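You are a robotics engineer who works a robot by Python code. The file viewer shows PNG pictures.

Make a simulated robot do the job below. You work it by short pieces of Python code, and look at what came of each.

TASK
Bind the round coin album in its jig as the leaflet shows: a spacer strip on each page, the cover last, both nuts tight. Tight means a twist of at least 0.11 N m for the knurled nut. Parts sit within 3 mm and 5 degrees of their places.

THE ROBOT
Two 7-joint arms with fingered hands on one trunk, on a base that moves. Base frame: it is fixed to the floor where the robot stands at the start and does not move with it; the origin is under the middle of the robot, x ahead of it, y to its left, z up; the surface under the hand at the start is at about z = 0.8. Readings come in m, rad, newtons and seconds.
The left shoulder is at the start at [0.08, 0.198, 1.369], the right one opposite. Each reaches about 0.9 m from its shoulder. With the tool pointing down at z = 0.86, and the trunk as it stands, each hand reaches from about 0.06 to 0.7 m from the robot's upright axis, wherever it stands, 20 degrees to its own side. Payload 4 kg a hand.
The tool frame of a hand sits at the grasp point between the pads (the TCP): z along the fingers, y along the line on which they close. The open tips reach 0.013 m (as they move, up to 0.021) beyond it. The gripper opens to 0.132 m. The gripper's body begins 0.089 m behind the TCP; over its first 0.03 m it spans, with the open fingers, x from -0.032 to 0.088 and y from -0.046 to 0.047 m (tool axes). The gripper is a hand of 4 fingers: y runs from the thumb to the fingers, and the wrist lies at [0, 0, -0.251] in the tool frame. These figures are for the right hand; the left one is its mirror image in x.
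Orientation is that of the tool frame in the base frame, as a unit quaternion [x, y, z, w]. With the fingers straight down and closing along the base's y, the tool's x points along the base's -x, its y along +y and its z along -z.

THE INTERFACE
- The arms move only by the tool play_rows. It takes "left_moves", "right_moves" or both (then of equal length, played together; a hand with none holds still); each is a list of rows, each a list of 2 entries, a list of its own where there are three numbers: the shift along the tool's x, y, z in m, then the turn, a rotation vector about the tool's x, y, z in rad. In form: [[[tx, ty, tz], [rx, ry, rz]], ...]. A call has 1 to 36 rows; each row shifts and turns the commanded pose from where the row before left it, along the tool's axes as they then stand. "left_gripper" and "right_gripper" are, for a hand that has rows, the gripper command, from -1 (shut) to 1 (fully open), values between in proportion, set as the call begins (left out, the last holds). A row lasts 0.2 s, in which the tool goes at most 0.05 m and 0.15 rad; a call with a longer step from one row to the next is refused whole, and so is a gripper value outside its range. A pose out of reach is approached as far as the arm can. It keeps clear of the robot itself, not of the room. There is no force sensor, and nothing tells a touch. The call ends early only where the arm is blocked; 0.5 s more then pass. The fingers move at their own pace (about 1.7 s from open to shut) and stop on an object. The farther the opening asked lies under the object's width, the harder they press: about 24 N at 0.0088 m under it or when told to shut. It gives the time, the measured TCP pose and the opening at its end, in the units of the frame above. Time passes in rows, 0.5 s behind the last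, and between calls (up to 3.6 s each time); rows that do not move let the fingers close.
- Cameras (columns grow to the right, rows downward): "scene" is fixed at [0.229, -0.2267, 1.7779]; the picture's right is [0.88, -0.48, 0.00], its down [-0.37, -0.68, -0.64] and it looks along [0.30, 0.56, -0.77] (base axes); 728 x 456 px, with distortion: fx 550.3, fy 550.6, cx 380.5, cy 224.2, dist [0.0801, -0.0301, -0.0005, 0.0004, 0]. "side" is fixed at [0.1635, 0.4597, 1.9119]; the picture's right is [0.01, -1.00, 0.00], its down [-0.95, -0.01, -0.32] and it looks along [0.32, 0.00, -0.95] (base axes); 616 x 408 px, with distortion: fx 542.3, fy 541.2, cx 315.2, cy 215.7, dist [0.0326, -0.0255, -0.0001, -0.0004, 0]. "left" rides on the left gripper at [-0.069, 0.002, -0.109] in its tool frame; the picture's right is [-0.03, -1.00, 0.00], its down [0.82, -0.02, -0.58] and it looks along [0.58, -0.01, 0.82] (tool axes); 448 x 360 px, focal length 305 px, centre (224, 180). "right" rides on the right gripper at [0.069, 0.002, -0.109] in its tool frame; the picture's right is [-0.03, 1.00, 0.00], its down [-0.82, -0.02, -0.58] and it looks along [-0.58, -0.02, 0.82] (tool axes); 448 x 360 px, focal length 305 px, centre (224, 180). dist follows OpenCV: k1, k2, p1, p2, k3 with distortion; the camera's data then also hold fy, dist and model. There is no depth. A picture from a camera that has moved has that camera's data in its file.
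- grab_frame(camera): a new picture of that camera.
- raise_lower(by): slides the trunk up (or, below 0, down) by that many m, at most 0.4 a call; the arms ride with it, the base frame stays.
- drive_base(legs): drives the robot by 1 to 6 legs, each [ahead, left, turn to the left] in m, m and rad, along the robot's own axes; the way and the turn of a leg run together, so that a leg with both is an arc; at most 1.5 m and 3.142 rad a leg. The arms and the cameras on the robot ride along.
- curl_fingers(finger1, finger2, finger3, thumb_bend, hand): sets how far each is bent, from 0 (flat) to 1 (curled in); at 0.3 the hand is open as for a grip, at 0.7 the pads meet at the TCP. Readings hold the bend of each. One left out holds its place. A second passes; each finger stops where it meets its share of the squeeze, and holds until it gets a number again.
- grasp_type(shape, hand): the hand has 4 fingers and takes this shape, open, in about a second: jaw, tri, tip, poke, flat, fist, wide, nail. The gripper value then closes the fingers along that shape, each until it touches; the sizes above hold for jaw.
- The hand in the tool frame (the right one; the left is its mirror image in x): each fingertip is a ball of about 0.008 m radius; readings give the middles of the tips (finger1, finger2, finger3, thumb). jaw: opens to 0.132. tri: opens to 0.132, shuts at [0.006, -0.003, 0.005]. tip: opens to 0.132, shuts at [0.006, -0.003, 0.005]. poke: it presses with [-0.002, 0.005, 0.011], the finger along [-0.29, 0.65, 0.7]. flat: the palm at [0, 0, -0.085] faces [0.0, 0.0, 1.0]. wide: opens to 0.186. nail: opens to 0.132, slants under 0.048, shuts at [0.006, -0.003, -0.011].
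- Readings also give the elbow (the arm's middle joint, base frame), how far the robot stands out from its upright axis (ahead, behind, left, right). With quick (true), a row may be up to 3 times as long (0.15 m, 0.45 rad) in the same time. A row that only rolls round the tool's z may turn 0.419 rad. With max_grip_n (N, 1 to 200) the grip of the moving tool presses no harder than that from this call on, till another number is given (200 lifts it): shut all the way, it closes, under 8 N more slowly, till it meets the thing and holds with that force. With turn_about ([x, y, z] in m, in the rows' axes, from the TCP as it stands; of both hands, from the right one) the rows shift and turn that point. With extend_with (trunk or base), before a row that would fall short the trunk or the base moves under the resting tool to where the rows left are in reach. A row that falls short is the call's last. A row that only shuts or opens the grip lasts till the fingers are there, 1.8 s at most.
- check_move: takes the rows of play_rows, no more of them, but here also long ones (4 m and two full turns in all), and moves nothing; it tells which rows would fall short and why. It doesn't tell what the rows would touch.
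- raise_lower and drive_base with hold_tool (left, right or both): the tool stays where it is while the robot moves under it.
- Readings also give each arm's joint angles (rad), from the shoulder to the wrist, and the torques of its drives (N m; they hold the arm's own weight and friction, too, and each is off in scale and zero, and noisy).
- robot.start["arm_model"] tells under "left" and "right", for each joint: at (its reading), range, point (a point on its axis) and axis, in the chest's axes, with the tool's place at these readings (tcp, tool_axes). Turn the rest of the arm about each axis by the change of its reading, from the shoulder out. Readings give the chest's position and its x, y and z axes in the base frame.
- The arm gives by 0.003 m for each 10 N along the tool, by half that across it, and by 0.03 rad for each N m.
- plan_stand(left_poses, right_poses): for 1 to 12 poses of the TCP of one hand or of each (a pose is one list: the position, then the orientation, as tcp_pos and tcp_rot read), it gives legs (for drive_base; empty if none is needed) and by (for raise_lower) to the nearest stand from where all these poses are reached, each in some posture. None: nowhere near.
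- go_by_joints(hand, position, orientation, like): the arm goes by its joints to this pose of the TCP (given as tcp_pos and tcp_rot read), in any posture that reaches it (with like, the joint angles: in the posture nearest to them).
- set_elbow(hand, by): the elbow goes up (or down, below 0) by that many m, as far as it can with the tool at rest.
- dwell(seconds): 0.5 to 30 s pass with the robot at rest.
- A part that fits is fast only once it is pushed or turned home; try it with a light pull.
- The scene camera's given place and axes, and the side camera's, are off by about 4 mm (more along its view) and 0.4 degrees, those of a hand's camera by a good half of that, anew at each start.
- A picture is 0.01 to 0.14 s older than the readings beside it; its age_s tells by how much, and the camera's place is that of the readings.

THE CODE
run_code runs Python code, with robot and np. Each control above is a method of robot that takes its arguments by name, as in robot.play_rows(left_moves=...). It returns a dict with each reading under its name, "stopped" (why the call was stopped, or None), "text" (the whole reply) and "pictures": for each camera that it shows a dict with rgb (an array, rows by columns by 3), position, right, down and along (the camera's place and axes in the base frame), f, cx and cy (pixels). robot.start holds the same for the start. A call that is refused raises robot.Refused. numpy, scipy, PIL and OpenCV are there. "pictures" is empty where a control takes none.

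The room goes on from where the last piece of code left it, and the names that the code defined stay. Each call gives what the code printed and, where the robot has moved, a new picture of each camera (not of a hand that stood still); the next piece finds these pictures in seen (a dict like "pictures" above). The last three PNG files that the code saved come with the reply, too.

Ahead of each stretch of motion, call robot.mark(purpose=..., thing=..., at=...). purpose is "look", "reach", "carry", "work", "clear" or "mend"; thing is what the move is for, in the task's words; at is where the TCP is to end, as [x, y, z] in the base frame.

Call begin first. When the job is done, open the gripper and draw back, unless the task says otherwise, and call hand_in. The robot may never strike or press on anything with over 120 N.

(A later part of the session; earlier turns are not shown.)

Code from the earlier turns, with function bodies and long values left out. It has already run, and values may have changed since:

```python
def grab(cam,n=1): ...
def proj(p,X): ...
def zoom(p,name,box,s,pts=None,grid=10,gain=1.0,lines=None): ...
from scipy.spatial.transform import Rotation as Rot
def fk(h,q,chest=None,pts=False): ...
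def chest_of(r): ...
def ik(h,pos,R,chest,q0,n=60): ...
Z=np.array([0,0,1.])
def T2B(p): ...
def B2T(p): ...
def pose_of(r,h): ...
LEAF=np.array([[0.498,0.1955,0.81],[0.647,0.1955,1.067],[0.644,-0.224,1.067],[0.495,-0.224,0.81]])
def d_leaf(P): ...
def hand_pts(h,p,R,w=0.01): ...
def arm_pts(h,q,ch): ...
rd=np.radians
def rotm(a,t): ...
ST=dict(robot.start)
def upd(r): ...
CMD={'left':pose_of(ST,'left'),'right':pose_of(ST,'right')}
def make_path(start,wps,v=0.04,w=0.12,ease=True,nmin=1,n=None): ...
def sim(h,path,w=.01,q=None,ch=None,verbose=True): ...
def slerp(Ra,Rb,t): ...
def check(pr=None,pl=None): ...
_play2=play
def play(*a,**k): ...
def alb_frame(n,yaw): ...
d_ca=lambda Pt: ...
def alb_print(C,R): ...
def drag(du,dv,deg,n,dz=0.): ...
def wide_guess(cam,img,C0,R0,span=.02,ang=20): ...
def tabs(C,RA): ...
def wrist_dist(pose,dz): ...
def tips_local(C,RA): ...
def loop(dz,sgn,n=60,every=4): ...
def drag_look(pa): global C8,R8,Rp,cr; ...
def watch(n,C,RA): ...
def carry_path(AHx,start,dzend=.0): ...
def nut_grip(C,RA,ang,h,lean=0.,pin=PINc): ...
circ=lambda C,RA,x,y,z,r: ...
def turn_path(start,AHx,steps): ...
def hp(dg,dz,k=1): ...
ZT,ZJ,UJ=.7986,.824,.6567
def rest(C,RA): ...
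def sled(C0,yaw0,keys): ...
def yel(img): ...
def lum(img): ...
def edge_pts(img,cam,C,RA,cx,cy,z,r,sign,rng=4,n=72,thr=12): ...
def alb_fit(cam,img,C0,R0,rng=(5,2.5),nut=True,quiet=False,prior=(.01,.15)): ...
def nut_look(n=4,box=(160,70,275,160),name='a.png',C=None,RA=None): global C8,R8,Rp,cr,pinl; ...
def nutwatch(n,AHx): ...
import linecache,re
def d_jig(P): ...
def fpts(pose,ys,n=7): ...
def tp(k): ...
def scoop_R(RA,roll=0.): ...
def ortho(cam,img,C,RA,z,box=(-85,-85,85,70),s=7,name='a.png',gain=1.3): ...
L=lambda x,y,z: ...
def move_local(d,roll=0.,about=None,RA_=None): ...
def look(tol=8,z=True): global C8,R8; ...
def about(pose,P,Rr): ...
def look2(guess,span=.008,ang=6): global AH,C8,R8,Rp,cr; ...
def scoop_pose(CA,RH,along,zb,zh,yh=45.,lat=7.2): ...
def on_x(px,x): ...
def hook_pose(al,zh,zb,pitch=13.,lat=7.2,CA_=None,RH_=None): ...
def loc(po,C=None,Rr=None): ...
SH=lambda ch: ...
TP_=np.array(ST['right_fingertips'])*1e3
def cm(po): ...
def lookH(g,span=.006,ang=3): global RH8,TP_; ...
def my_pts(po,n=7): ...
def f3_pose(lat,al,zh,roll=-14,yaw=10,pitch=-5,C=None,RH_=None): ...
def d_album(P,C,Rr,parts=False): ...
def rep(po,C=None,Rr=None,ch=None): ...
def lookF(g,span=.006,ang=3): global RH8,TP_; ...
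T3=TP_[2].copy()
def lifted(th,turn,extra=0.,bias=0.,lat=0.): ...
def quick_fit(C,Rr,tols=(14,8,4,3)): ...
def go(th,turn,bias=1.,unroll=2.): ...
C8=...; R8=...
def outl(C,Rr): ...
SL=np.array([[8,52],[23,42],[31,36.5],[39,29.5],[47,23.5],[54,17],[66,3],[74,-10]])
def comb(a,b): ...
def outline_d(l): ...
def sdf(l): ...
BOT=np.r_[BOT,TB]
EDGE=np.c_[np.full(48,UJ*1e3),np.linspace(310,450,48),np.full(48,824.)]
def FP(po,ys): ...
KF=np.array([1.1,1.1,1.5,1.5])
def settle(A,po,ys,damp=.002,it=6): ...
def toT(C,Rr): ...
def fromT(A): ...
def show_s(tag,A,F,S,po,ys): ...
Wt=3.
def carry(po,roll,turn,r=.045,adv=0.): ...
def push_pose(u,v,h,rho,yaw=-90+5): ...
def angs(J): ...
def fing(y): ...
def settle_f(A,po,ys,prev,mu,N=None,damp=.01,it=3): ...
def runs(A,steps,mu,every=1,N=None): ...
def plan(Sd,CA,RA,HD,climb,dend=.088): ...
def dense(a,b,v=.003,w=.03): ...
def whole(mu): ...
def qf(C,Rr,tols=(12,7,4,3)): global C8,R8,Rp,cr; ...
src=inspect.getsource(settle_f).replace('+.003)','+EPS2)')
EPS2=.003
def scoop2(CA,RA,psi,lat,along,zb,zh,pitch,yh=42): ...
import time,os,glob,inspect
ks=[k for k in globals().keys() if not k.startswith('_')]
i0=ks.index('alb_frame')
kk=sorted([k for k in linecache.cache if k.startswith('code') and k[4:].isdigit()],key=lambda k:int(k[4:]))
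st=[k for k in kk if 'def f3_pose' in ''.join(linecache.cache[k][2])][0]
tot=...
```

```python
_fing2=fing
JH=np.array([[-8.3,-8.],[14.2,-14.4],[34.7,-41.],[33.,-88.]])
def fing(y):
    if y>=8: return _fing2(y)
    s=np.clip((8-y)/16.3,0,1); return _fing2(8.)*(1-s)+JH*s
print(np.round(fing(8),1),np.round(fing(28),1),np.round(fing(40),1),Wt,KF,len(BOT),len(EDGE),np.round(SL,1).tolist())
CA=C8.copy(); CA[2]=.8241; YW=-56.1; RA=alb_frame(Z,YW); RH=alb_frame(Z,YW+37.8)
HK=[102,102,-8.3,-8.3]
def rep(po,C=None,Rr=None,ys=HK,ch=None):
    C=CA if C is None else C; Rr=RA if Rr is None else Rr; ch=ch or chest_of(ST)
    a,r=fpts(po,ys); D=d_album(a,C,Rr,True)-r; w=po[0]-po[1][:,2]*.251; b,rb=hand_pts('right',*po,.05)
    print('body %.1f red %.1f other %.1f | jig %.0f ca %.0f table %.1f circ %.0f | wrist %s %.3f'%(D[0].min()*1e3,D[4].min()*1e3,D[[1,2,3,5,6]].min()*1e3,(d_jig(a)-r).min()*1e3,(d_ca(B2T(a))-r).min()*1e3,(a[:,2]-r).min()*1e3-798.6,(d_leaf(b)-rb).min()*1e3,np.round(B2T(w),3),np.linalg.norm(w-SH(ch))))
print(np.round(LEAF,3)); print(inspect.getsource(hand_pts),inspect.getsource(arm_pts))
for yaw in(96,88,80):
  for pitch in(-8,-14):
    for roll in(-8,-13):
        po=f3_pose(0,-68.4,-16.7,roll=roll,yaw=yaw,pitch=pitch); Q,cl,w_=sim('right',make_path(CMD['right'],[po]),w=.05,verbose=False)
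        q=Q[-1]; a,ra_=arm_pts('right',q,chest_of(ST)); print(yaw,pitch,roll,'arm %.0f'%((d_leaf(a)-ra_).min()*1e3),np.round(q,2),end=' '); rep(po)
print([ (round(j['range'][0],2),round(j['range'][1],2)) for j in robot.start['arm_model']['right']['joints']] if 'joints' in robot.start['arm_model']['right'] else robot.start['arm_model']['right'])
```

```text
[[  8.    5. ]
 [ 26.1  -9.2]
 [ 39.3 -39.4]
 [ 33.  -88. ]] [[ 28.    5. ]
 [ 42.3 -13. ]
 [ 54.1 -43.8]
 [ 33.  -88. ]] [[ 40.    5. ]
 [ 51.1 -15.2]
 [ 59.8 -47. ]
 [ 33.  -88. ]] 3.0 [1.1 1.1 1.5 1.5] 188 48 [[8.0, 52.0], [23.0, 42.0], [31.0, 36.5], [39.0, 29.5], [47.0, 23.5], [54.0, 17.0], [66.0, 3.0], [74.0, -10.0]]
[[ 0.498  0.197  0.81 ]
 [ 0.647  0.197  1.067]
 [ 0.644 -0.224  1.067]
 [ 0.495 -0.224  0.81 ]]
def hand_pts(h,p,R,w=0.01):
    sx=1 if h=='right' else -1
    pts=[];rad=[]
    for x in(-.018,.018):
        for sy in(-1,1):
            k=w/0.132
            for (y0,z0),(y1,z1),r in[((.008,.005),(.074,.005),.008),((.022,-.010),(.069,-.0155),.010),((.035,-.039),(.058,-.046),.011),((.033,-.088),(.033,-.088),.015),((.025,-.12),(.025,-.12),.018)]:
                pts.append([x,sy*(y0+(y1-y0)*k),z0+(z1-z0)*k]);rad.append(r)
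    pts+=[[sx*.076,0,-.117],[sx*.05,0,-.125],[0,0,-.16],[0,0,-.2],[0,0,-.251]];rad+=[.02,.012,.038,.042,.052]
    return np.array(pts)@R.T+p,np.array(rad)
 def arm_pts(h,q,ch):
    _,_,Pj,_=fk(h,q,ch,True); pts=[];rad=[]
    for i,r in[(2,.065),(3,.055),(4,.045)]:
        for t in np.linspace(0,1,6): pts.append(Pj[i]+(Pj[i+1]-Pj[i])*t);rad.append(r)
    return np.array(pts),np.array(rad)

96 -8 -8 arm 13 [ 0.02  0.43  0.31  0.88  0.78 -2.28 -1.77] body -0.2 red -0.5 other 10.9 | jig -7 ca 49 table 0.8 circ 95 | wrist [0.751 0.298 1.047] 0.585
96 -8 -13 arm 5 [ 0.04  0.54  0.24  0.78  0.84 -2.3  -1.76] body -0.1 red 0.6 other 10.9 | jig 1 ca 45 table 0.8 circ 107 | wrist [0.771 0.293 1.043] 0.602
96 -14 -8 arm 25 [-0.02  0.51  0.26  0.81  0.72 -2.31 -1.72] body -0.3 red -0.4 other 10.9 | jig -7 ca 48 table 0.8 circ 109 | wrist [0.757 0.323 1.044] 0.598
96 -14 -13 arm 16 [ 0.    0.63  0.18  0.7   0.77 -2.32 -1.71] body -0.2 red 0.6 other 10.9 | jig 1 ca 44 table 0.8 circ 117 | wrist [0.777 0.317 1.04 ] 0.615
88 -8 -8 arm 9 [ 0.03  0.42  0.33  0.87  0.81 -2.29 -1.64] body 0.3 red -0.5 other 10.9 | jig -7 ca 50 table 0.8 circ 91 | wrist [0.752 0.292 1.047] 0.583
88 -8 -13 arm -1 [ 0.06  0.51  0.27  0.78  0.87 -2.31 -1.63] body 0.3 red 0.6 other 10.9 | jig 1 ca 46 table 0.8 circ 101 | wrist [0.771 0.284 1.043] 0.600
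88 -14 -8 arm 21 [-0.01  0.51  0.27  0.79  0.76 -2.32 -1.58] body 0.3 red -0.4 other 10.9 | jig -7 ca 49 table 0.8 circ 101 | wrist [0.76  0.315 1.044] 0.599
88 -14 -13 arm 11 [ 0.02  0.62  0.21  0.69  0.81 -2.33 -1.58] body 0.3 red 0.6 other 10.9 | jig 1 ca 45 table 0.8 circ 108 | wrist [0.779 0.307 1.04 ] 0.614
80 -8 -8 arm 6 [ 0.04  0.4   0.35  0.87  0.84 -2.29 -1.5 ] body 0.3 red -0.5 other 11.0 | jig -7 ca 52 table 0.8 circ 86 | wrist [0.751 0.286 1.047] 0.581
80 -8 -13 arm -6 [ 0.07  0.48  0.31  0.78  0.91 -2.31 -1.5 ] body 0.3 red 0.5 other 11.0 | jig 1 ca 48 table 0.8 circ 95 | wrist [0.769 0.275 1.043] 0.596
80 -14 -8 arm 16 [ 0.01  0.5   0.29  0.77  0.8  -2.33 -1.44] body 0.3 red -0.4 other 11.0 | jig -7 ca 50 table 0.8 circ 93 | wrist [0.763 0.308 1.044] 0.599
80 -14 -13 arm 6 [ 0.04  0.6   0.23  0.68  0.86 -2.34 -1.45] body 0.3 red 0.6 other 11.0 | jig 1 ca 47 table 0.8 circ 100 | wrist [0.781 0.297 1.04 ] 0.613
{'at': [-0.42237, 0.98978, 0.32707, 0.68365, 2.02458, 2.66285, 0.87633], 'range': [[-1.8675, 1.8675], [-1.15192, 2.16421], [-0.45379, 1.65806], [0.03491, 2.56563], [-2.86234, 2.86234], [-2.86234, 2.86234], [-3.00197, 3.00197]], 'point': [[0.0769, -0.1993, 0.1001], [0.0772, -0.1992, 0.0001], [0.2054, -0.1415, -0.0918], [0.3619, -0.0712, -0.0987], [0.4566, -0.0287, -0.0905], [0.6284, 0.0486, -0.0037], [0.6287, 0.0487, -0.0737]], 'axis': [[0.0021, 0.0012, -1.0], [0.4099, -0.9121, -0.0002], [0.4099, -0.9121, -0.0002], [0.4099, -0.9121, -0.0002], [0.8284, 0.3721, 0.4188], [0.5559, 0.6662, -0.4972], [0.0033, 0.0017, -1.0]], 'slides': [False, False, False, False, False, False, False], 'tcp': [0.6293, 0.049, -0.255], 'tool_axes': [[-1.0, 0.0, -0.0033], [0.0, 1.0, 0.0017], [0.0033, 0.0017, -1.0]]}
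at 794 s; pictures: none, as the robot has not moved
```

```python
def swing_plan(CA,RH,hd_end=200.,push=6.,thmax=26.5,r_piv=.0575,yaw=94,pitch=-14,roll=-13):
    PV=CA+RH@np.array([0,r_piv,-.0255]); AX=-RH[:,0]; hd0=np.degrees(np.arctan2(*B2T(-RH[:,1])[1::-1]))%360; tn=hd0-hd_end
    K=[(1,0),(4,0),(10,0),(17,0),(23,1),(thmax,5)]+[(thmax,t) for t in np.linspace(5,tn-8,6)[1:]]+[(thmax-2.5,tn-2),(20,tn),(16,tn),(13,tn)]
    sh=np.interp(np.arange(len(K)),[0,2,5,len(K)-4,len(K)-1],[0,.8,.8+.33*push,.8+push,.8+push]); out=[]; d=np.zeros(3); prev=0
    for (th,turn),s in zip(K,sh):
        d=d+rotm(Z,rd(-turn))@RH[:,1]*(s-prev)*1e-3; prev=s
        Rr=rotm(Z,rd(-turn))@rotm(AX,rd(th)); C=PV+d+Rr@(CA-PV); ball=C+Rr@RH@np.array([0,-68.4,-15.9])*1e-3
        R=rotm(Z,rd(-turn))@f3_pose(0,0,0,roll=roll+min(th,10)*.3,yaw=yaw,pitch=pitch+min(th,20)*.3,C=CA,RH_=RH)[1]
        out.append(((ball-R@T3*1e-3,R),(C,Rr@RH@rotm(Z,rd(-37.8)))))
    return out
kw=dict(roll=-13,yaw=94,pitch=-14)
EN=[f3_pose(20,-68.6,-15,**kw),f3_pose(13,-68.4,-16.6,**kw),f3_pose(6,-68.4,-16.7,**kw),f3_pose(0,-68.4,-16.7,**kw)]
SW=swing_plan(CA,RH)
for po,A in SW: print('under %.1f'%(-rest(*A)[1]*1e3),np.round(B2T(A[0]),3),end=' '); rep(po,*A)
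def simrun(A,poses,mu,eps,ys=HK,sub=2,every=4,N=None,damp=.003):
    global EPS2
    EPS2=eps; prev=(poses[0],ys); k=0
    for a,b in zip(poses[:-1],poses[1:]):
        n=max(sub,int(np.ceil(np.linalg.norm(a[0]-b[0])/.003))); EPS2=eps*(2/n)**2
        for po in make_path(a,[b],n=n,ease=False,w=.5):
            A,F,S,N=settle_f(A,po,ys,prev,mu,N,damp=damp,it=2); prev=(po,ys)
        k+=1
        if k%every==0 or k==len(poses)-1:
            ball=((B2T(po[0]+po[1]@T3*1e-3)*1e3-A[0])@A[1]@rotm(Z,rd(37.8))); n_=A[1][:,2]
            print(k,'c',np.round(A[0],1),'tilt %.1f hd %.0f yaw %.0f'%(np.degrees(np.arccos(n_[2])),np.degrees(np.arctan2(-n_[1],-n_[0]))%360,np.degrees(np.arctan2(A[1][1,0],A[1][0,0]))),'ball',np.round(ball,1),'F',np.round(F.sum(0),1),'tab/jig',np.round(S,1))
    return A,N
t0=time.time(); A,N=simrun(toT(CA,RA),EN+[s[0] for s in SW],(.4,.6),.12,every=1); print(time.time()-t0)
```

```text
under 1000.0 [0.729 0.357 0.825] body 0.1 red -0.3 other 10.8 | jig 3 ca 46 table 3.8 circ 113 | wrist [0.776 0.314 1.043] 0.612
under 1000.0 [0.729 0.359 0.828] body 0.1 red -0.5 other 10.8 | jig 8 ca 50 table 10.3 circ 109 | wrist [0.772 0.313 1.051] 0.604
under 1000.0 [0.73  0.363 0.834] body 0.1 red -1.0 other 10.8 | jig 19 ca 56 table 23.3 circ 100 | wrist [0.764 0.311 1.067] 0.590
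under 1000.0 [0.732 0.368 0.84 ] body 0.2 red -1.1 other 10.8 | jig 34 ca 62 table 38.0 circ 95 | wrist [0.763 0.307 1.082] 0.582
under 1000.0 [0.733 0.373 0.845] body 0.3 red -1.2 other 10.8 | jig 46 ca 68 table 50.0 circ 89 | wrist [0.763 0.309 1.095] 0.577
under 1000.0 [0.732 0.377 0.847] body 0.3 red -1.2 other 10.8 | jig 52 ca 77 table 56.8 circ 79 | wrist [0.757 0.312 1.101] 0.571
under 14.1 [0.727 0.38  0.847] body 0.3 red -1.2 other 10.8 | jig 44 ca 90 table 56.8 circ 64 | wrist [0.744 0.313 1.101] 0.559
under 14.1 [0.723 0.384 0.847] body 0.3 red -1.2 other 10.8 | jig 37 ca 103 table 56.8 circ 55 | wrist [0.73  0.315 1.101] 0.548
under 12.7 [0.72  0.388 0.847] body 0.3 red -1.2 other 10.8 | jig 34 ca 115 table 56.8 circ 56 | wrist [0.717 0.318 1.101] 0.539
under 12.1 [0.717 0.393 0.847] body 0.3 red -1.2 other 10.8 | jig 32 ca 127 table 56.8 circ 67 | wrist [0.705 0.324 1.101] 0.530
under 13.3 [0.714 0.397 0.847] body 0.3 red -1.2 other 10.8 | jig 31 ca 138 table 56.8 circ 84 | wrist [0.694 0.331 1.101] 0.523
under 10.5 [0.711 0.401 0.845] body 0.3 red -1.2 other 10.8 | jig 27 ca 145 table 52.0 circ 95 | wrist [0.683 0.336 1.097] 0.519
under 4.2 [0.708 0.401 0.842] body 0.2 red -1.1 other 10.8 | jig 19 ca 147 table 44.1 circ 93 | wrist [0.677 0.337 1.089] 0.518
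under -2.2 [0.705 0.4   0.839] body 0.2 red -1.1 other 10.8 | jig 11 ca 145 table 35.9 circ 93 | wrist [0.678 0.338 1.08 ] 0.523
under -6.9 [0.703 0.399 0.836] body 0.2 red -1.1 other 10.8 | jig 4 ca 144 table 29.7 circ 94 | wrist [0.68  0.339 1.074] 0.527
1 c [728.7 356.8 824.1] tilt 0.0 hd 168 yaw -56 ball [ 12.7 -68.5 -16.6] F [0. 0. 0. 0.] tab/jig [3.  0.5]
2 c [728.8 356.8 824.1] tilt 0.0 hd 166 yaw -56 ball [  5.6 -68.5 -16.7] F [0. 0. 0. 0.] tab/jig [3.  0.2]
3 c [728.8 356.8 824.1] tilt 0.0 hd 165 yaw -56 ball [ -0.4 -68.5 -16.7] F [0. 0. 0. 0.] tab/jig [3.  0.1]
4 c [728.9 357.1 824.8] tilt 0.7 hd 254 yaw -56 ball [ -0.4 -68.5 -15.2] F [0.  0.  1.4 0. ] tab/jig [1.6 0. ]
5 c [729.4 358.6 827.9] tilt 3.8 hd 251 yaw -56 ball [ -0.4 -68.1 -15.5] F [0.  0.  1.4 0. ] tab/jig [1.6 0. ]
6 c [730.5 362.  833.8] tilt 10.1 hd 250 yaw -56 ball [ -0.2 -67.8 -16. ] F [0.  0.  1.6 0. ] tab/jig [1.6 0. ]
7 c [732.2 366.8 840. ] tilt 17.3 hd 249 yaw -55 ball [ -0.1 -67.6 -16.3] F [0.  0.  1.7 0. ] tab/jig [1.7 0. ]
8 c [733.2 371.9 844.9] tilt 23.5 hd 248 yaw -55 ball [  0.  -67.4 -16.5] F [0.  0.  1.7 0. ] tab/jig [2. 0.]
9 c [731.6 376.2 847.5] tilt 27.2 hd 244 yaw -59 ball [  0.4 -67.2 -16.6] F [0.  0.  1.9 0. ] tab/jig [2.2 0. ]
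10 c [726.7 379.4 847.4] tilt 27.1 hd 236 yaw -67 ball [  1.1 -67.2 -16.4] F [0. 0. 2. 0.] tab/jig [2.3 0. ]
11 c [722.3 383.2 847.4] tilt 27.0 hd 228 yaw -75 ball [  1.9 -67.2 -16.3] F [0. 0. 2. 0.] tab/jig [2.3 0. ]
12 c [718.4 387.7 847.4] tilt 27.0 hd 220 yaw -83 ball [  2.6 -67.2 -16.2] F [0. 0. 2. 0.] tab/jig [2.3 0. ]
13 c [715.3 392.6 847.4] tilt 27.0 hd 211 yaw -91 ball [  3.4 -67.1 -16.1] F [0. 0. 2. 0.] tab/jig [2.3 0. ]
14 c [712.8 398.  847.4] tilt 27.0 hd 203 yaw -99 ball [  4.1 -67.1 -16. ] F [0. 0. 2. 0.] tab/jig [2.3 0. ]
15 c [709.8 401.8 845.4] tilt 24.3 hd 197 yaw -106 ball [  4.8 -67.2 -15.8] F [0.  0.  1.8 0. ] tab/jig [2.2 0. ]
16 c [706.6 402.4 842.3] tilt 20.1 hd 195 yaw -109 ball [  4.8 -67.6 -15.7] F [0.  0.  1.3 0. ] tab/jig [1.9 0. ]
17 c [704.3 401.3 839.1] tilt 16.2 hd 191 yaw -109 ball [  4.9 -67.9 -16. ] F [0. 0. 1. 0.] tab/jig [1.6 0.4]
18 c [703.7 400.1 837.9] tilt 14.8 hd 180 yaw -110 ball [  5.4 -68.3 -18.6] F [0. 0. 0. 0.] tab/jig [1.4 1.6]
20.677930116653442
at 794 s; pictures: none, as the robot has not moved
```

```python
A_land,N_land=A,N
t0=time.time()
for mu,eps,err in(((.03,.6),.12,(0,0,0)),((.03,.6),.6,(0,-1.5,0)),((.3,.35),.5,(-3,-1,-1.5)),((.05,1.),.02,(3,1,1))):
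    e_=RH@np.array(err)*1e-3; print(mu,eps,err)
    A,N=simrun(toT(CA,RA),[(p+e_,R) for p,R in [EN[-1]]+[s[0] for s in SW]],mu,eps,every=3)
print(time.time()-t0)
```

```text
(0.03, 0.6) 0.12 (0, 0, 0)
3 c [730.4 362.1 833.8] tilt 10.1 hd 250 yaw -56 ball [ -0.2 -67.9 -16. ] F [0.  0.  1.4 0. ] tab/jig [1.7 0. ]
6 c [732.1 376.3 847.4] tilt 27.1 hd 245 yaw -57 ball [ -1.6 -67.5 -16.6] F [0.  0.  1.6 0. ] tab/jig [2.2 0. ]
9 c [721.2 385.4 847.6] tilt 27.3 hd 226 yaw -77 ball [ -7.9 -67.  -17. ] F [0.  0.  1.8 0. ] tab/jig [2.5 0. ]
12 c [711.8 397.8 845.8] tilt 24.8 hd 204 yaw -99 ball [ -8. -67. -17.] F [0.  0.  1.9 0. ] tab/jig [2.4 0. ]
15 c [705.4 395.1 837.6] tilt 14.7 hd 181 yaw -105 ball [ -7.  -68.3 -18.7] F [0. 0. 1. 0.] tab/jig [1.6 0.5]
(0.03, 0.6) 0.6 (0, -1.5, 0)
3 c [730.4 362.1 833.7] tilt 10.0 hd 250 yaw -56 ball [ -0.2 -69.5 -16. ] F [0.  0.  1.3 0. ] tab/jig [1.7 0. ]
6 c [733.8 375.7 847.3] tilt 26.9 hd 248 yaw -55 ball [ -6.4 -68.8 -17. ] F [0.  0.  1.1 0. ] tab/jig [2. 0.]
9 c [720.7 384.4 847.5] tilt 27.2 hd 226 yaw -77 ball [ -8.  -67.3 -16.9] F [0.  0.  1.4 0. ] tab/jig [2.2 0. ]
12 c [711.3 397.1 845.8] tilt 24.7 hd 205 yaw -98 ball [ -8.  -67.2 -16.8] F [0.  0.  1.5 0. ] tab/jig [2.1 0. ]
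15 c [705.3 394.5 837.6] tilt 14.7 hd 180 yaw -104 ball [ -7.  -68.8 -18.7] F [0.  0.  0.9 0. ] tab/jig [1.6 0.5]
(0.3, 0.35) 0.5 (-3, -1, -1.5)
3 c [730.4 361.7 833.2] tilt 9.5 hd 250 yaw -56 ball [ -3.3 -68.5 -16.3] F [0.  0.  1.4 0. ] tab/jig [1.6 0. ]
6 c [731.5 376.  846.9] tilt 26.3 hd 244 yaw -58 ball [ -3.1 -68.  -16.9] F [0.  0.  1.2 0. ] tab/jig [1.9 0. ]
9 c [718.1 386.8 846.8] tilt 26.1 hd 221 yaw -82 ball [ -1.3 -68.4 -16.7] F [0.  0.  1.2 0. ] tab/jig [1.9 0. ]
12 c [708.9 400.4 844.8] tilt 23.4 hd 199 yaw -104 ball [  0.3 -68.7 -16.4] F [0.  0.  1.2 0. ] tab/jig [1.9 0. ]
15 c [704.5 399.  837.8] tilt 14.7 hd 180 yaw -109 ball [  1.3 -71.5 -20.8] F [0. 0. 0. 0.] tab/jig [1.4 1.6]
(0.05, 1.0) 0.02 (3, 1, 1)
3 c [730.4 362.5 834.1] tilt 10.5 hd 251 yaw -56 ball [  2.9 -67.3 -15.7] F [0. 0. 2. 0.] tab/jig [1.9 0. ]
6 c [734.4 375.6 848. ] tilt 27.9 hd 248 yaw -54 ball [ -4.9 -66.4 -16.8] F [0.  0.  2.8 0. ] tab/jig [3. 0.]
9 c [722.1 384.4 848.3] tilt 28.4 hd 227 yaw -76 ball [ -8.  -64.7 -16.9] F [0. 0. 5. 0.] tab/jig [4.2 0. ]
12 c [713.  397.  846.5] tilt 25.8 hd 205 yaw -99 ball [ -8.  -64.9 -16.9] F [0. 0. 5. 0.] tab/jig [3.9 0. ]
15 c [707.2 395.1 837.9] tilt 14.9 hd 186 yaw -104 ball [ -7.2 -66.9 -18.3] F [0.  0.  2.3 0. ] tab/jig [1.9 0.6]
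152.92878937721252
at 794 s; pictures: none, as the robot has not moved
```

```python
def vpose(u,v,h,lean=0.,yaw=0.):
    "middle of the finger1 and thumb balls at (u,v), h over the table; wrist leaning toward the robot"
    R=scoop_R(alb_frame(Z,yaw)); R=R@Rot.from_rotvec([0,-rd(lean),0]).as_matrix()
    return T2B([u,v,ZT+h])-R@np.array([.018,0,.005]),R
po=vpose(.76,.40,.019,5); print(np.round(B2T(po[1].T),2),np.round(B2T(po[0]-po[1][:,2]*.251),3))
def vrun(A,mu,eps,yv=40,prof=None,lean=4,every=5,u0=None,u1=.668,N=None):
    global EPS2
    EPS2=eps; v=A[0][1]*1e-3; u0=A[0][0]*1e-3+.056 if u0 is None else u0; ys=[yv]*4; prev=None
    for k,u in enumerate(np.arange(u0,u1,-.002)):
        po=vpose(u,v,np.interp(u,*prof),lean); prev=prev or (po,ys)
        A,F,S,N=settle_f(A,po,ys,prev,mu,N,damp=.004,it=2); prev=(po,ys)
        if k%every==0:
            l=(FP(po,ys)[0][[0,90]]-A[0])@A[1]; n_=A[1][:,2]
            print('u %.3f h %.0f c'%(u,np.interp(u,*prof)*1e3),np.round(A[0],0),'tilt %.1f hd %.0f yaw %.0f'%(np.degrees(np.arccos(n_[2])),np.degrees(np.arctan2(-n_[1],-n_[0]))%360,np.degrees(np.arctan2(A[1][1,0],A[1][0,0]))),'balls',np.round(l).astype(int).tolist(),'F',np.round(F.sum(0),1),'tab/jig',np.round(S,1))
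    return A,N
prof=([.680,.700,.715,.735,.76],[.037,.034,.029,.024,.021])
t0=time.time()
for mu,eps in(((.1,.6),.1),((.5,.6),.1)):
    print(mu,eps); A,N=vrun(A_land,mu,eps,prof=prof,every=4)
print(time.time()-t0)
```

```text
[[-1.   -0.   -0.09]
 [-0.    1.    0.  ]
 [ 0.09  0.   -1.  ]] [0.756 0.4   1.074]
(0.1, 0.6) 0.1
u 0.760 h 21 c [704. 400. 838.] tilt 14.8 hd 180 yaw -110 balls [[-58, 40, -3], [16, 69, -3]] F [0. 0. 0. 0.] tab/jig [1.4 1.6]
u 0.752 h 22 c [703. 399. 838.] tilt 15.0 hd 180 yaw -110 balls [[-57, 34, -4], [18, 62, -4]] F [2. 0. 0. 0.] tab/jig [0.9 2. ]
u 0.744 h 23 c [696. 397. 839.] tilt 16.2 hd 180 yaw -110 balls [[-58, 32, -4], [17, 60, -4]] F [1.4 0.  0.  1.5] tab/jig [0.6 2.4]
u 0.736 h 24 c [689. 396. 840.] tilt 17.7 hd 180 yaw -112 balls [[-60, 29, -3], [14, 60, -3]] F [1.3 0.  0.  1.7] tab/jig [0.4 2.6]
u 0.728 h 26 c [682. 396. 842.] tilt 19.5 hd 180 yaw -114 balls [[-61, 26, -1], [11, 60, -1]] F [1.4 0.  0.  1.9] tab/jig [0. 3.]
u 0.720 h 28 c [674. 395. 845.] tilt 16.2 hd 180 yaw -118 balls [[-63, 20, -6], [6, 60, -6]] F [1.4 0.  0.  1.9] tab/jig [0.  3.4]
u 0.712 h 30 c [666. 395. 848.] tilt 9.4 hd 180 yaw -121 balls [[-64, 18, -12], [4, 60, -12]] F [1.4 0.  0.  1.7] tab/jig [0.  3.3]
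u 0.704 h 33 c [655. 395. 849.] tilt 0.0 hd 190 yaw -123 balls [[-65, 17, -18], [3, 60, -18]] F [1.  0.  0.  1.2] tab/jig [0.  2.8]
u 0.696 h 35 c [647. 395. 849.] tilt 0.0 hd 198 yaw -123 balls [[-65, 17, -16], [3, 60, -16]] F [1.  0.  0.  1.3] tab/jig [0.  2.9]
u 0.688 h 36 c [639. 395. 849.] tilt 0.0 hd 207 yaw -123 balls [[-65, 16, -15], [2, 60, -15]] F [1.  0.  0.  1.3] tab/jig [0.  2.9]
u 0.680 h 37 c [631. 395. 849.] tilt 0.0 hd 221 yaw -123 balls [[-65, 16, -14], [2, 60, -14]] F [1.  0.  0.  1.3] tab/jig [0.  2.9]
u 0.672 h 37 c [623. 395. 849.] tilt 0.0 hd 233 yaw -123 balls [[-65, 16, -14], [2, 60, -14]] F [1.  0.  0.  1.3] tab/jig [0. 3.]
(0.5, 0.6) 0.1
u 0.760 h 21 c [704. 400. 838.] tilt 14.8 hd 180 yaw -110 balls [[-58, 40, -3], [16, 69, -3]] F [0. 0. 0. 0.] tab/jig [1.4 1.6]
u 0.752 h 22 c [702. 400. 838.] tilt 15.1 hd 180 yaw -109 balls [[-56, 35, -4], [19, 63, -4]] F [1.8 0.  0.  0. ] tab/jig [0.9 2. ]
u 0.744 h 23 c [695. 398. 839.] tilt 16.3 hd 180 yaw -108 balls [[-56, 35, -3], [20, 60, -3]] F [1.3 0.  0.  1.3] tab/jig [0.1 2.3]
u 0.736 h 24 c [688. 397. 841.] tilt 17.9 hd 180 yaw -108 balls [[-57, 35, -3], [19, 60, -3]] F [1.2 0.  0.  1.5] tab/jig [0.  2.5]
u 0.728 h 26 c [680. 397. 843.] tilt 18.8 hd 180 yaw -108 balls [[-57, 35, -2], [19, 60, -2]] F [1.3 0.  0.  1.7] tab/jig [0. 3.]
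u 0.720 h 28 c [673. 397. 845.] tilt 19.4 hd 180 yaw -108 balls [[-57, 34, -2], [19, 60, -2]] F [1.5 0.  0.  2. ] tab/jig [0.  3.7]
u 0.712 h 30 c [665. 397. 848.] tilt 19.1 hd 180 yaw -108 balls [[-57, 33, -3], [19, 60, -3]] F [1.9 0.  0.  2.3] tab/jig [0.  4.7]
u 0.704 h 33 c [657. 397. 850.] tilt 12.8 hd 180 yaw -110 balls [[-57, 32, -8], [17, 60, -8]] F [2.3 0.  0.  2.1] tab/jig [0.  5.4]
u 0.696 h 35 c [646. 397. 849.] tilt 0.1 hd 193 yaw -111 balls [[-59, 31, -16], [16, 60, -16]] F [1.8 0.  0.  1.3] tab/jig [0.  4.6]
u 0.688 h 36 c [637. 396. 849.] tilt 0.0 hd 284 yaw -111 balls [[-59, 31, -15], [15, 60, -15]] F [1.  0.  0.  1.1] tab/jig [0.  2.3]
u 0.680 h 37 c [629. 396. 849.] tilt 0.0 hd 295 yaw -112 balls [[-59, 30, -14], [15, 60, -14]] F [1.  0.  0.  1.1] tab/jig [0.  2.4]
u 0.672 h 37 c [621. 396. 849.] tilt 0.0 hd 238 yaw -112 balls [[-60, 30, -14], [15, 60, -14]] F [0.9 0.  0.  1.1] tab/jig [0. 3.]
19.073728322982788
at 794 s; pictures: none, as the robot has not moved
```

```python
print(np.round(TP_,1))
now=pose_of(ST,'right'); off=CMD['right'][0]-now[0]; dR=np.eye(3); print('off',np.round(B2T(off)*1e3,1),np.degrees(Rot.from_matrix(CMD['right'][1]@now[1].T).as_rotvec()))
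p,R=CMD['right']
UP=[(p+T2B([.0015*k,.0015*k,z]),R) for k,z in((.5,.006),(1,.022),(1,.042),(1,.052))]
E1=f3_pose(21,-71,8,**kw)
pa=make_path(UP[-1],[(E1[0]+Z*.030+T2B([-.002,.012,0]),slerp(R,E1[1],.85) if False else E1[1]),E1],v=.02,w=.145); print(len(pa))
for po in UP: rep(po,ys=[102,102,62,99])
for po in pa[::2]+[pa[-1]]: rep(po,ys=[102,102,-8.3,-8.3]); 
Q,cl,w_=sim('right',UP+pa+EN+[s[0] for s in SW],w=.05)
print([round((d_leaf(arm_pts('right',q,chest_of(ST))[0])-arm_pts('right',q,chest_of(ST))[1]).min()*1e3) for q in Q])
check(UP+pa+EN)
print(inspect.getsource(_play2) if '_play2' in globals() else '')
```

```text
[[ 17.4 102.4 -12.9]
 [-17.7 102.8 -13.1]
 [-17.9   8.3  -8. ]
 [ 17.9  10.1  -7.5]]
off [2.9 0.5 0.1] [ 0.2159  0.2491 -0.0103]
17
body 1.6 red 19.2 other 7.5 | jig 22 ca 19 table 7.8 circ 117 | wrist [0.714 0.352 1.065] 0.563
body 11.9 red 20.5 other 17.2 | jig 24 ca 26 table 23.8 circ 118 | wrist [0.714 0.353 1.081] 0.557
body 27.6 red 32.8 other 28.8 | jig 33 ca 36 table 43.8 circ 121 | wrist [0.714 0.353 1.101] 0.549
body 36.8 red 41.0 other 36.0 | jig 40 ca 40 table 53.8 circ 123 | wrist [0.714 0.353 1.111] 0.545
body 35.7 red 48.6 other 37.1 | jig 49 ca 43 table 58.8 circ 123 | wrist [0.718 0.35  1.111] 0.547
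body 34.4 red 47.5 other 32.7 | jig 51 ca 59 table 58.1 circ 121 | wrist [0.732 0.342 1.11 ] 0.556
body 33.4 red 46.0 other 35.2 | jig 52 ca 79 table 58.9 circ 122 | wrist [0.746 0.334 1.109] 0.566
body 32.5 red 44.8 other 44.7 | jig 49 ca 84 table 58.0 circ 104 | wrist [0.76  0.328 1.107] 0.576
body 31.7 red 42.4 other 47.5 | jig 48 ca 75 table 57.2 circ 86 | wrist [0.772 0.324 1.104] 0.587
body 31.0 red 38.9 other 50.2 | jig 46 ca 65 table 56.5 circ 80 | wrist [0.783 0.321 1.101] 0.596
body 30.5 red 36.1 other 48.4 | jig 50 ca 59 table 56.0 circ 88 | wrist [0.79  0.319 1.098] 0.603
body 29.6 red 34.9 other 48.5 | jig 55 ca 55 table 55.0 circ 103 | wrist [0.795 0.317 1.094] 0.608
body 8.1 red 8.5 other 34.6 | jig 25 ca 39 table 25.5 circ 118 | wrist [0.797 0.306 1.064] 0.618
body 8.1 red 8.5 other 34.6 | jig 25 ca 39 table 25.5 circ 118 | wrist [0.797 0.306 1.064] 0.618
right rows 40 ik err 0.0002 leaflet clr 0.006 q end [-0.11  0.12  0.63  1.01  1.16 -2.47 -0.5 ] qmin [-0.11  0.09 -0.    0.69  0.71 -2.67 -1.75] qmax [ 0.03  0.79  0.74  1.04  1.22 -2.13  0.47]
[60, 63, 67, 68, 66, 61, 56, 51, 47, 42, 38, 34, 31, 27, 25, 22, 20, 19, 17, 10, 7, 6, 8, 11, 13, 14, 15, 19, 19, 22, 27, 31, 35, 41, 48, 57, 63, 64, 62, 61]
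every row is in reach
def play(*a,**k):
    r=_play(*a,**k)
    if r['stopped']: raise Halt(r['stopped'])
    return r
at 798 s; pictures: scene, side
```

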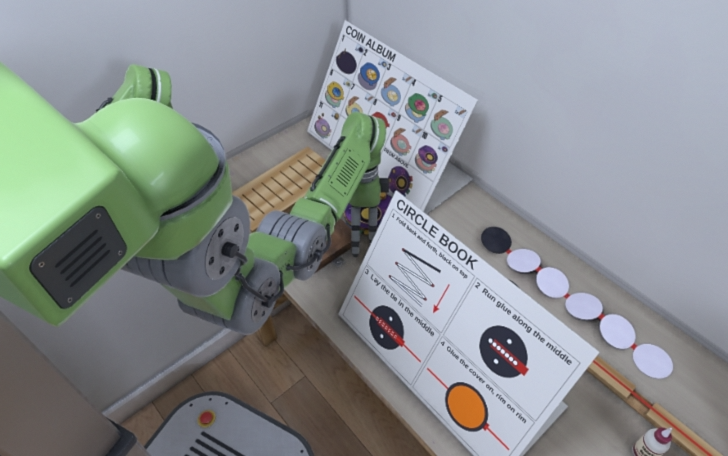

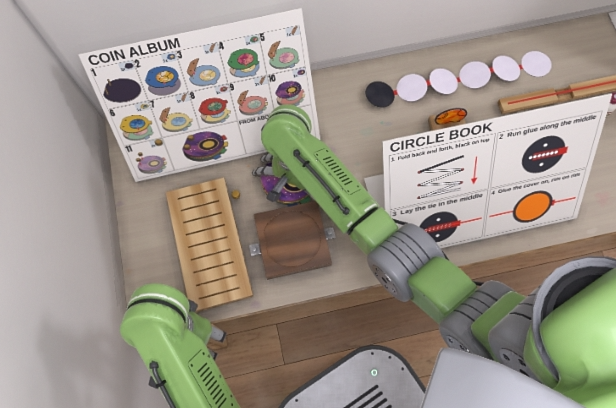

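```python
ch=chest_of(ST); q0=Q[22]
for yaw,pitch,roll in((94,-14,-13),(94,-20,-13),(90,-20,-13),(90,-25,-13),(94,-20,-11),(90,-22,-11),(86,-26,-11)):
    for lat in(18,0):
        po=f3_pose(lat,-68.4,-16.7,roll=roll,yaw=yaw,pitch=pitch); q,e=ik('right',*po,ch,q0); a,ra_=arm_pts('right',q,ch); dd=d_leaf(a)-ra_
        print(yaw,pitch,roll,lat,'arm %.0f'%(dd.min()*1e3),dd.argmin(),np.round(B2T(a[dd.argmin()]),3),np.round(q,2),end=' '); rep(po)
Pj=fk('right',np.array(ST['right_joint angles']),ch,True)[2]; print(np.round(B2T(np.array(Pj)),3))
pd=grab('side',2); a,ra_=arm_pts('right',np.array(ST['right_joint angles']),ch)
circs=[proj(pd,a[i]+ra_[i]*(np.outer(np.cos(np.linspace(0,6.3,24)),pd['right'])+np.outer(np.sin(np.linspace(0,6.3,24)),pd['down']))) for i in range(0,18,1) if i%2==1 or i==6]
zoom(pd,'a.png',(240,90,560,400),3,grid=20,lines=circs+[proj(pd,T2B(LEAF[[0,1,2]]))])
```

```text
94 -14 -13 18 arm 6 11 [0.599 0.245 1.061] [ 0.03  0.78 -0.    0.69  0.73 -2.25 -1.74] body 2.6 red 3.5 other 25.3 | jig 1 ca 29 table 0.8 circ 129 | wrist [0.795 0.309 1.04 ] 0.628
94 -14 -13 0 arm 13 11 [0.582 0.246 1.049] [ 0.01  0.67  0.07  0.79  0.8  -2.35 -1.66] body 0.1 red 0.6 other 10.9 | jig 1 ca 44 table 0.8 circ 115 | wrist [0.777 0.315 1.04 ] 0.615
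94 -20 -13 18 arm 21 11 [0.61  0.262 1.079] [-0.01  0.94 -0.1   0.52  0.6  -2.16 -1.74] body 2.6 red 3.5 other 24.0 | jig -0 ca 29 table 0.8 circ 131 | wrist [0.8   0.332 1.034] 0.642
94 -20 -13 0 arm 25 11 [0.592 0.263 1.06 ] [-0.03  0.78  0.01  0.66  0.71 -2.32 -1.63] body 0.1 red 0.6 other 10.9 | jig -0 ca 44 table 0.8 circ 118 | wrist [0.783 0.338 1.034] 0.629
90 -20 -13 18 arm 17 11 [0.613 0.259 1.082] [ 0.    0.95 -0.11  0.5   0.62 -2.16 -1.68] body 2.6 red 3.5 other 23.7 | jig -0 ca 29 table 0.8 circ 127 | wrist [0.804 0.327 1.034] 0.643
90 -20 -13 0 arm 21 11 [0.594 0.26  1.061] [-0.02  0.78  0.01  0.65  0.74 -2.33 -1.57] body 0.3 red 0.6 other 10.9 | jig -0 ca 44 table 0.8 circ 114 | wrist [0.786 0.332 1.034] 0.630
90 -25 -13 18 arm 40 11 [0.623 0.274 1.118] [-0.03  1.22 -0.29  0.23  0.45 -1.95 -1.74] body 2.6 red 3.5 other 22.1 | jig -1 ca 28 table 0.8 circ 131 | wrist [0.81  0.345 1.028] 0.657
90 -25 -13 0 arm 34 11 [0.607 0.275 1.082] [-0.05  0.97 -0.12  0.46  0.61 -2.21 -1.6 ] body 0.3 red 0.6 other 11.0 | jig -1 ca 43 table 0.8 circ 118 | wrist [0.793 0.351 1.028] 0.644
94 -20 -11 18 arm 22 11 [0.601 0.262 1.068] [-0.02  0.85 -0.05  0.61  0.62 -2.22 -1.71] body 2.6 red 3.5 other 22.5 | jig -3 ca 30 table 0.8 circ 128 | wrist [0.793 0.335 1.036] 0.635
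94 -20 -11 0 arm 27 11 [0.584 0.264 1.054] [-0.04  0.73  0.04  0.73  0.7  -2.34 -1.62] body -0.0 red 0.2 other 10.9 | jig -3 ca 45 table 0.8 circ 115 | wrist [0.776 0.341 1.036] 0.623
90 -22 -11 18 arm 24 11 [0.609 0.266 1.08 ] [-0.02  0.94 -0.1   0.51  0.59 -2.17 -1.66] body 2.6 red 3.5 other 21.6 | jig -3 ca 30 table 0.8 circ 125 | wrist [0.798 0.338 1.034] 0.642
90 -22 -11 0 arm 28 11 [0.59  0.266 1.06 ] [-0.04  0.78  0.01  0.66  0.7  -2.33 -1.55] body 0.3 red 0.2 other 10.9 | jig -3 ca 45 table 0.8 circ 113 | wrist [0.781 0.343 1.034] 0.630
86 -26 -11 18 arm 40 11 [0.622 0.275 1.115] [-0.03  1.2  -0.28  0.24  0.45 -1.96 -1.67] body 2.6 red 3.5 other 17.7 | jig -4 ca 29 table 0.8 circ 126 | wrist [0.808 0.347 1.028] 0.655
86 -26 -11 0 arm 34 11 [0.605 0.276 1.079] [-0.05  0.94 -0.1   0.48  0.62 -2.23 -1.52] body 0.3 red 0.3 other 11.0 | jig -4 ca 45 table 0.8 circ 114 | wrist [0.791 0.352 1.028] 0.643
[[0.261 0.133 1.42 ]
 [0.261 0.134 1.32 ]
 [0.297 0.151 1.157]
 [0.432 0.216 1.073]
 [0.522 0.259 1.044]
 [0.709 0.349 1.061]
 [0.705 0.345 0.991]]
at 802 s; pictures: a.png
```

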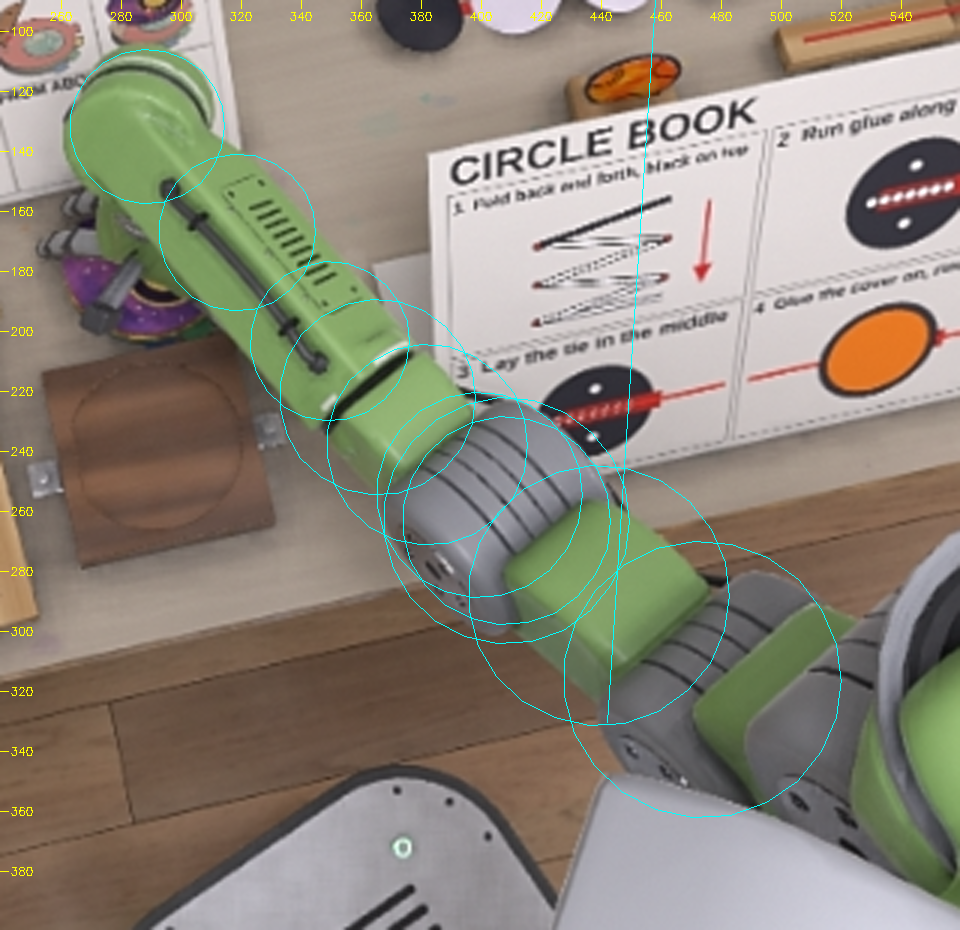

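```python
kw=dict(roll=-13,yaw=94,pitch=-16)
E1=f3_pose(19,-71,8,**kw)
pa=make_path(UP[-1],[(E1[0]+Z*.028+T2B([-.004,.010,0]),E1[1]),E1],v=.02,w=.145); print(len(pa))
sim('right',UP+pa,w=.05)
robot.mark(purpose='mend',thing='coin album',at=E1[0].tolist())
play(right=UP)
upd(robot.curl_fingers(finger3=.8,thumb_bend=.8,hand='right')); print(ST['right_bend'])
play(right=[cm(po) for po in pa[:-2]]); print(ST['right_bend'],ST['right_fingertips'])
if abs(ST['right_bend'][2]-.8)<.04 and abs(ST['right_bend'][3]-.8)<.06:
    play(right=[cm(po) for po in pa[-2:]])
lookF([(CA,RA)])
```

```text
17
right rows 21 ik err 0.0002 leaflet clr 0.011 q end [ 0.02  0.75  0.07  0.73  0.81 -2.41 -1.63] qmin [-0.11  0.23  0.07  0.72  0.71 -2.58 -1.63] qmax [ 0.02  0.75  0.74  0.79  1.   -2.13  0.47]
right n 4 err mm [-2.4 -0.6 -0.4] mrad [-4. -6.  0.] w 0.1863 q [-0.108, 0.201, 0.757, 0.822, 0.834, -2.34, 0.492] t 803.3
[0.02, 0.01, 0.66, 0.3]
right n 15 err mm [-2.7 -0.1  1.6] mrad [-1. -5.  3.] w 0.0789 q [0.0, 0.63, 0.293, 0.733, 0.993, -2.648, -1.443] t 808.2
[0.02, 0.01, 0.8, 0.8] [[0.0179, 0.102, -0.0136], [-0.0184, 0.103, -0.0134], [-0.0174, 0.0087, -0.0073], [0.0196, 0.0082, -0.0066]]
right n 2 err mm [-2.2  0.4  1.1] mrad [-3. -2.  1.] w 0.0789 q [0.019, 0.702, 0.143, 0.737, 0.852, -2.477, -1.592] t 809.0
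809.0 [0.02, 0.01, 0.8, 0.8] [[0.0179, 0.102, -0.0136], [-0.0184, 0.103, -0.0134], [-0.0174, 0.0087, -0.0073], [0.0196, 0.0082, -0.0066]] [ 0.76 23.28 12.77  9.23 -0.18 -0.2   0.  ]
13 stars, rms px 0.11 moved mm [-0. -0.  0.] deg [-0. -0.  0.]
album centre [0.7285 0.3573 0.8237] yaw -51.3 normal [ 0.    -0.002  1.   ]
tilt 0.1 pivot [0.7706 0.3911 0.7983]
[[-1.0, -124.3, 44.8], [-22.8, -97.1, 34.7], [54.6, -49.3, 9.3], [76.4, -77.7, 18.8]]
hook frame [[-77.4, -97.4, 44.8], [-77.8, -62.5, 34.7], [12.7, -72.5, 9.3], [12.4, -108.3, 18.8]]
body 8.2 red 7.0 other 29.8 | jig 26 ca 41 table 26.7 circ 117 | wrist [0.797 0.316 1.064] 0.617
at 809 s; pictures: scene, right, side, a.png
```

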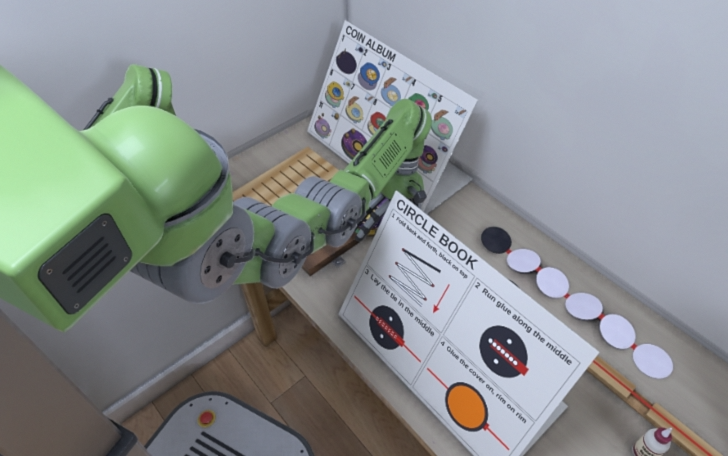

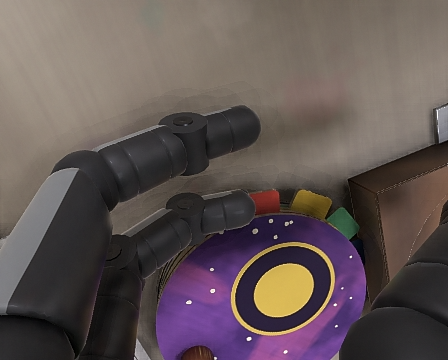

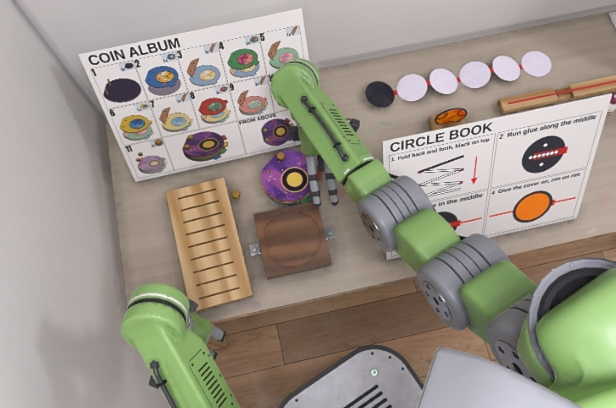

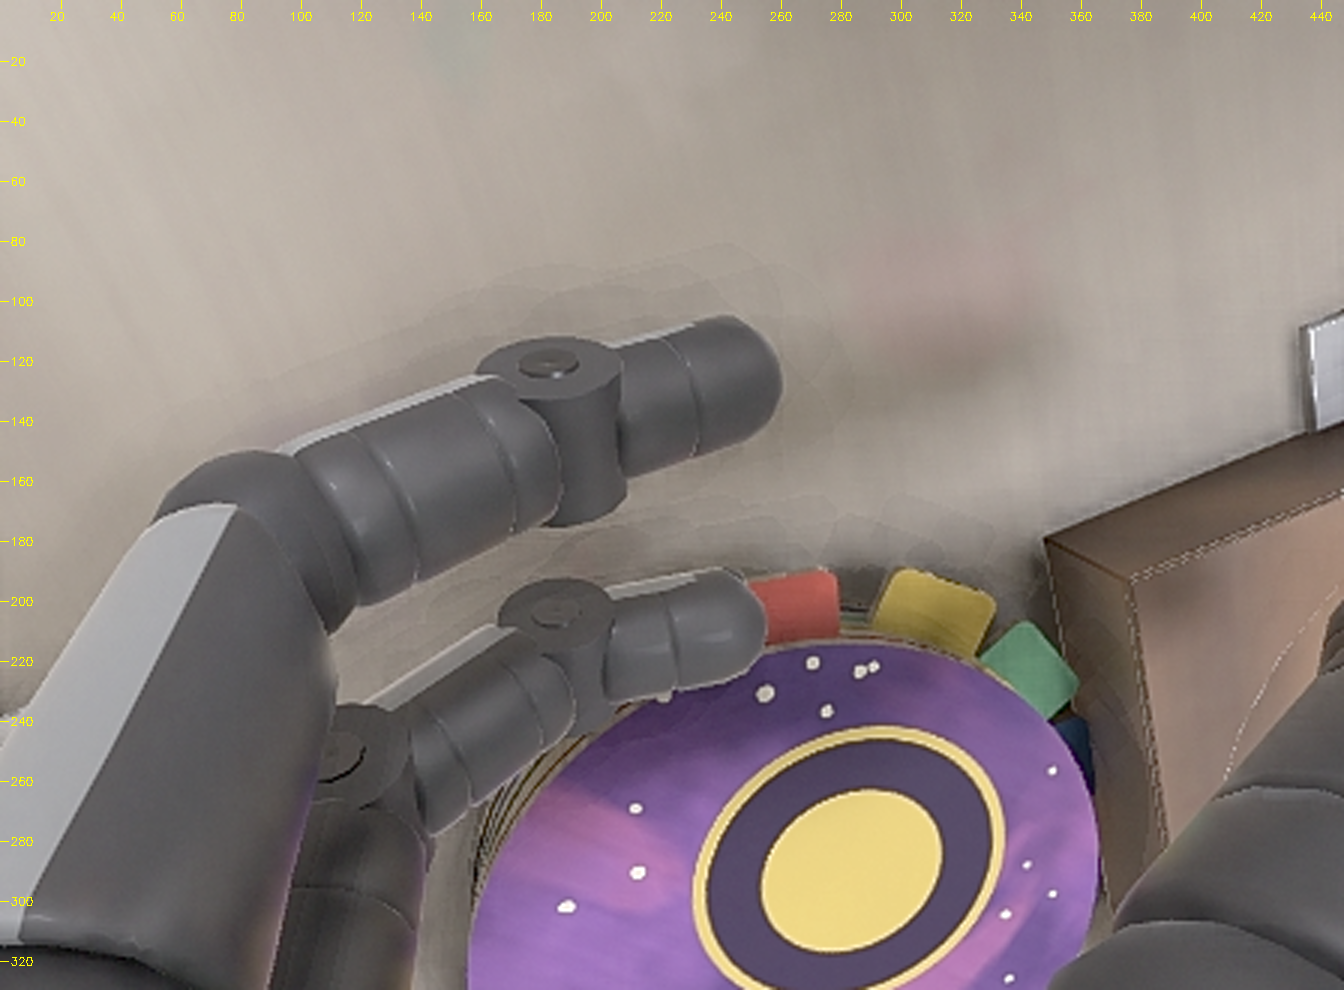

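```python
n,l=qf(C8,R8)
x=B2T(R8[:,0]); YW=np.degrees(np.arctan2(x[1],x[0])); assert n>=8 and abs(YW+51.3)<1.5
T3=np.array([-17.6,8.6,-7.5]); CA=C8.copy(); CA[2]=.8238; RA=alb_frame(Z,YW); RH=alb_frame(Z,YW+37.8)
now=pose_of(ST,'right'); off=CMD['right'][0]-now[0]; dR=CMD['right'][1]@now[1].T; print('off',np.round(B2T(off)*1e3,1))
kw=dict(roll=-12.5,yaw=94,pitch=-17)
EN=[f3_pose(19,-71,5,**kw),f3_pose(21,-70,-2,**kw),f3_pose(20.5,-69.2,-9,**kw),f3_pose(18,-68.6,-14.5,**kw),f3_pose(13,-68.4,-16.5,**kw),f3_pose(6.5,-68.3,-16.6,**kw),f3_pose(.5,-68.3,-16.6,**kw)]
for po in EN: rep(po)
Q,cl,w_=sim('right',EN,w=.05); assert cl>.008 and check([cm(po) for po in EN])
robot.mark(purpose='mend',thing='coin album',at=EN[-1][0].tolist())
play(right=[cm(po) for po in EN])
lookF([(CA,RA)])
```

```text
t 809.0 stars 13 c [0.7285 0.3573 0.8237] tilt 0.1 yaw -51.3 tips [[-1.0, -124.3, 44.8], [-22.8, -97.1, 34.7], [54.7, -49.3, 9.3]] 
   bend [0.02, 0.01, 0.8, 0.8] f3 [-0.0174, 0.0087, -0.0073] dz 1.1 tq [23.3  9.2]
off [ 2.2 -0.4 -1.1]
body 6.1 red 5.3 other 32.0 | jig 21 ca 33 table 22.5 circ 128 | wrist [0.799 0.325 1.06 ] 0.624
body 4.7 red 2.9 other 31.2 | jig 14 ca 28 table 15.5 circ 134 | wrist [0.801 0.326 1.053] 0.629
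body 3.8 red 1.9 other 29.6 | jig 7 ca 25 table 8.5 circ 137 | wrist [0.801 0.327 1.046] 0.631
body 2.5 red 1.9 other 26.4 | jig 2 ca 25 table 3.0 circ 138 | wrist [0.799 0.328 1.04 ] 0.632
body 1.2 red 0.9 other 22.6 | jig -0 ca 28 table 1.0 circ 135 | wrist [0.794 0.329 1.038] 0.629
body 0.1 red 0.5 other 16.7 | jig -0 ca 33 table 0.9 circ 130 | wrist [0.788 0.331 1.038] 0.625
body -0.4 red 0.2 other 11.4 | jig -0 ca 38 table 0.9 circ 125 | wrist [0.782 0.332 1.038] 0.620
right rows 7 ik err 0.0001 leaflet clr 0.014 q end [-0.02  0.72  0.05  0.75  0.74 -2.36 -1.71] qmin [-0.02  0.72 -0.03  0.65  0.66 -2.39 -1.8 ] qmax [ 0.    0.84  0.05  0.75  0.75 -2.25 -1.71]
every row is in reach
right n 7 err mm [-2.9  0.8  1.3] mrad [ 5. -4.  5.] w 0.0789 q [-0.014, 0.696, 0.079, 0.756, 0.75, -2.372, -1.714] t 810.9
810.9 [0.02, 0.0, 0.8, 0.8] [[0.0179, 0.102, -0.0136], [-0.0182, 0.1044, -0.0144], [-0.0183, 0.0087, -0.0087], [0.0196, 0.0082, -0.0066]] [-0.36 21.21 10.73  7.54 -0.04 -0.03  0.09]
9 stars, rms px 0.13 moved mm [0. 0. 0.] deg [ 0. -0. -0.]
album centre [0.7276 0.3571 0.8234] yaw -53.7 normal [-0.     0.003  1.   ]
tilt 0.1 pivot [0.7711 0.389  0.7978]
[[-1.6, -133.4, 19.1], [-27.7, -109.9, 10.2], [43.3, -50.6, -15.1], [69.2, -77.0, -6.5]]
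hook frame [[-83.4, -104.1, 19.1], [-89.5, -69.6, 10.2], [3.0, -66.6, -15.1], [7.1, -103.3, -6.5]]
body -1.1 red -0.3 other 13.3 | jig 0 ca 39 table 1.2 circ 125 | wrist [0.781 0.331 1.039] 0.619
at 811 s; pictures: scene, right, side, a.png
```

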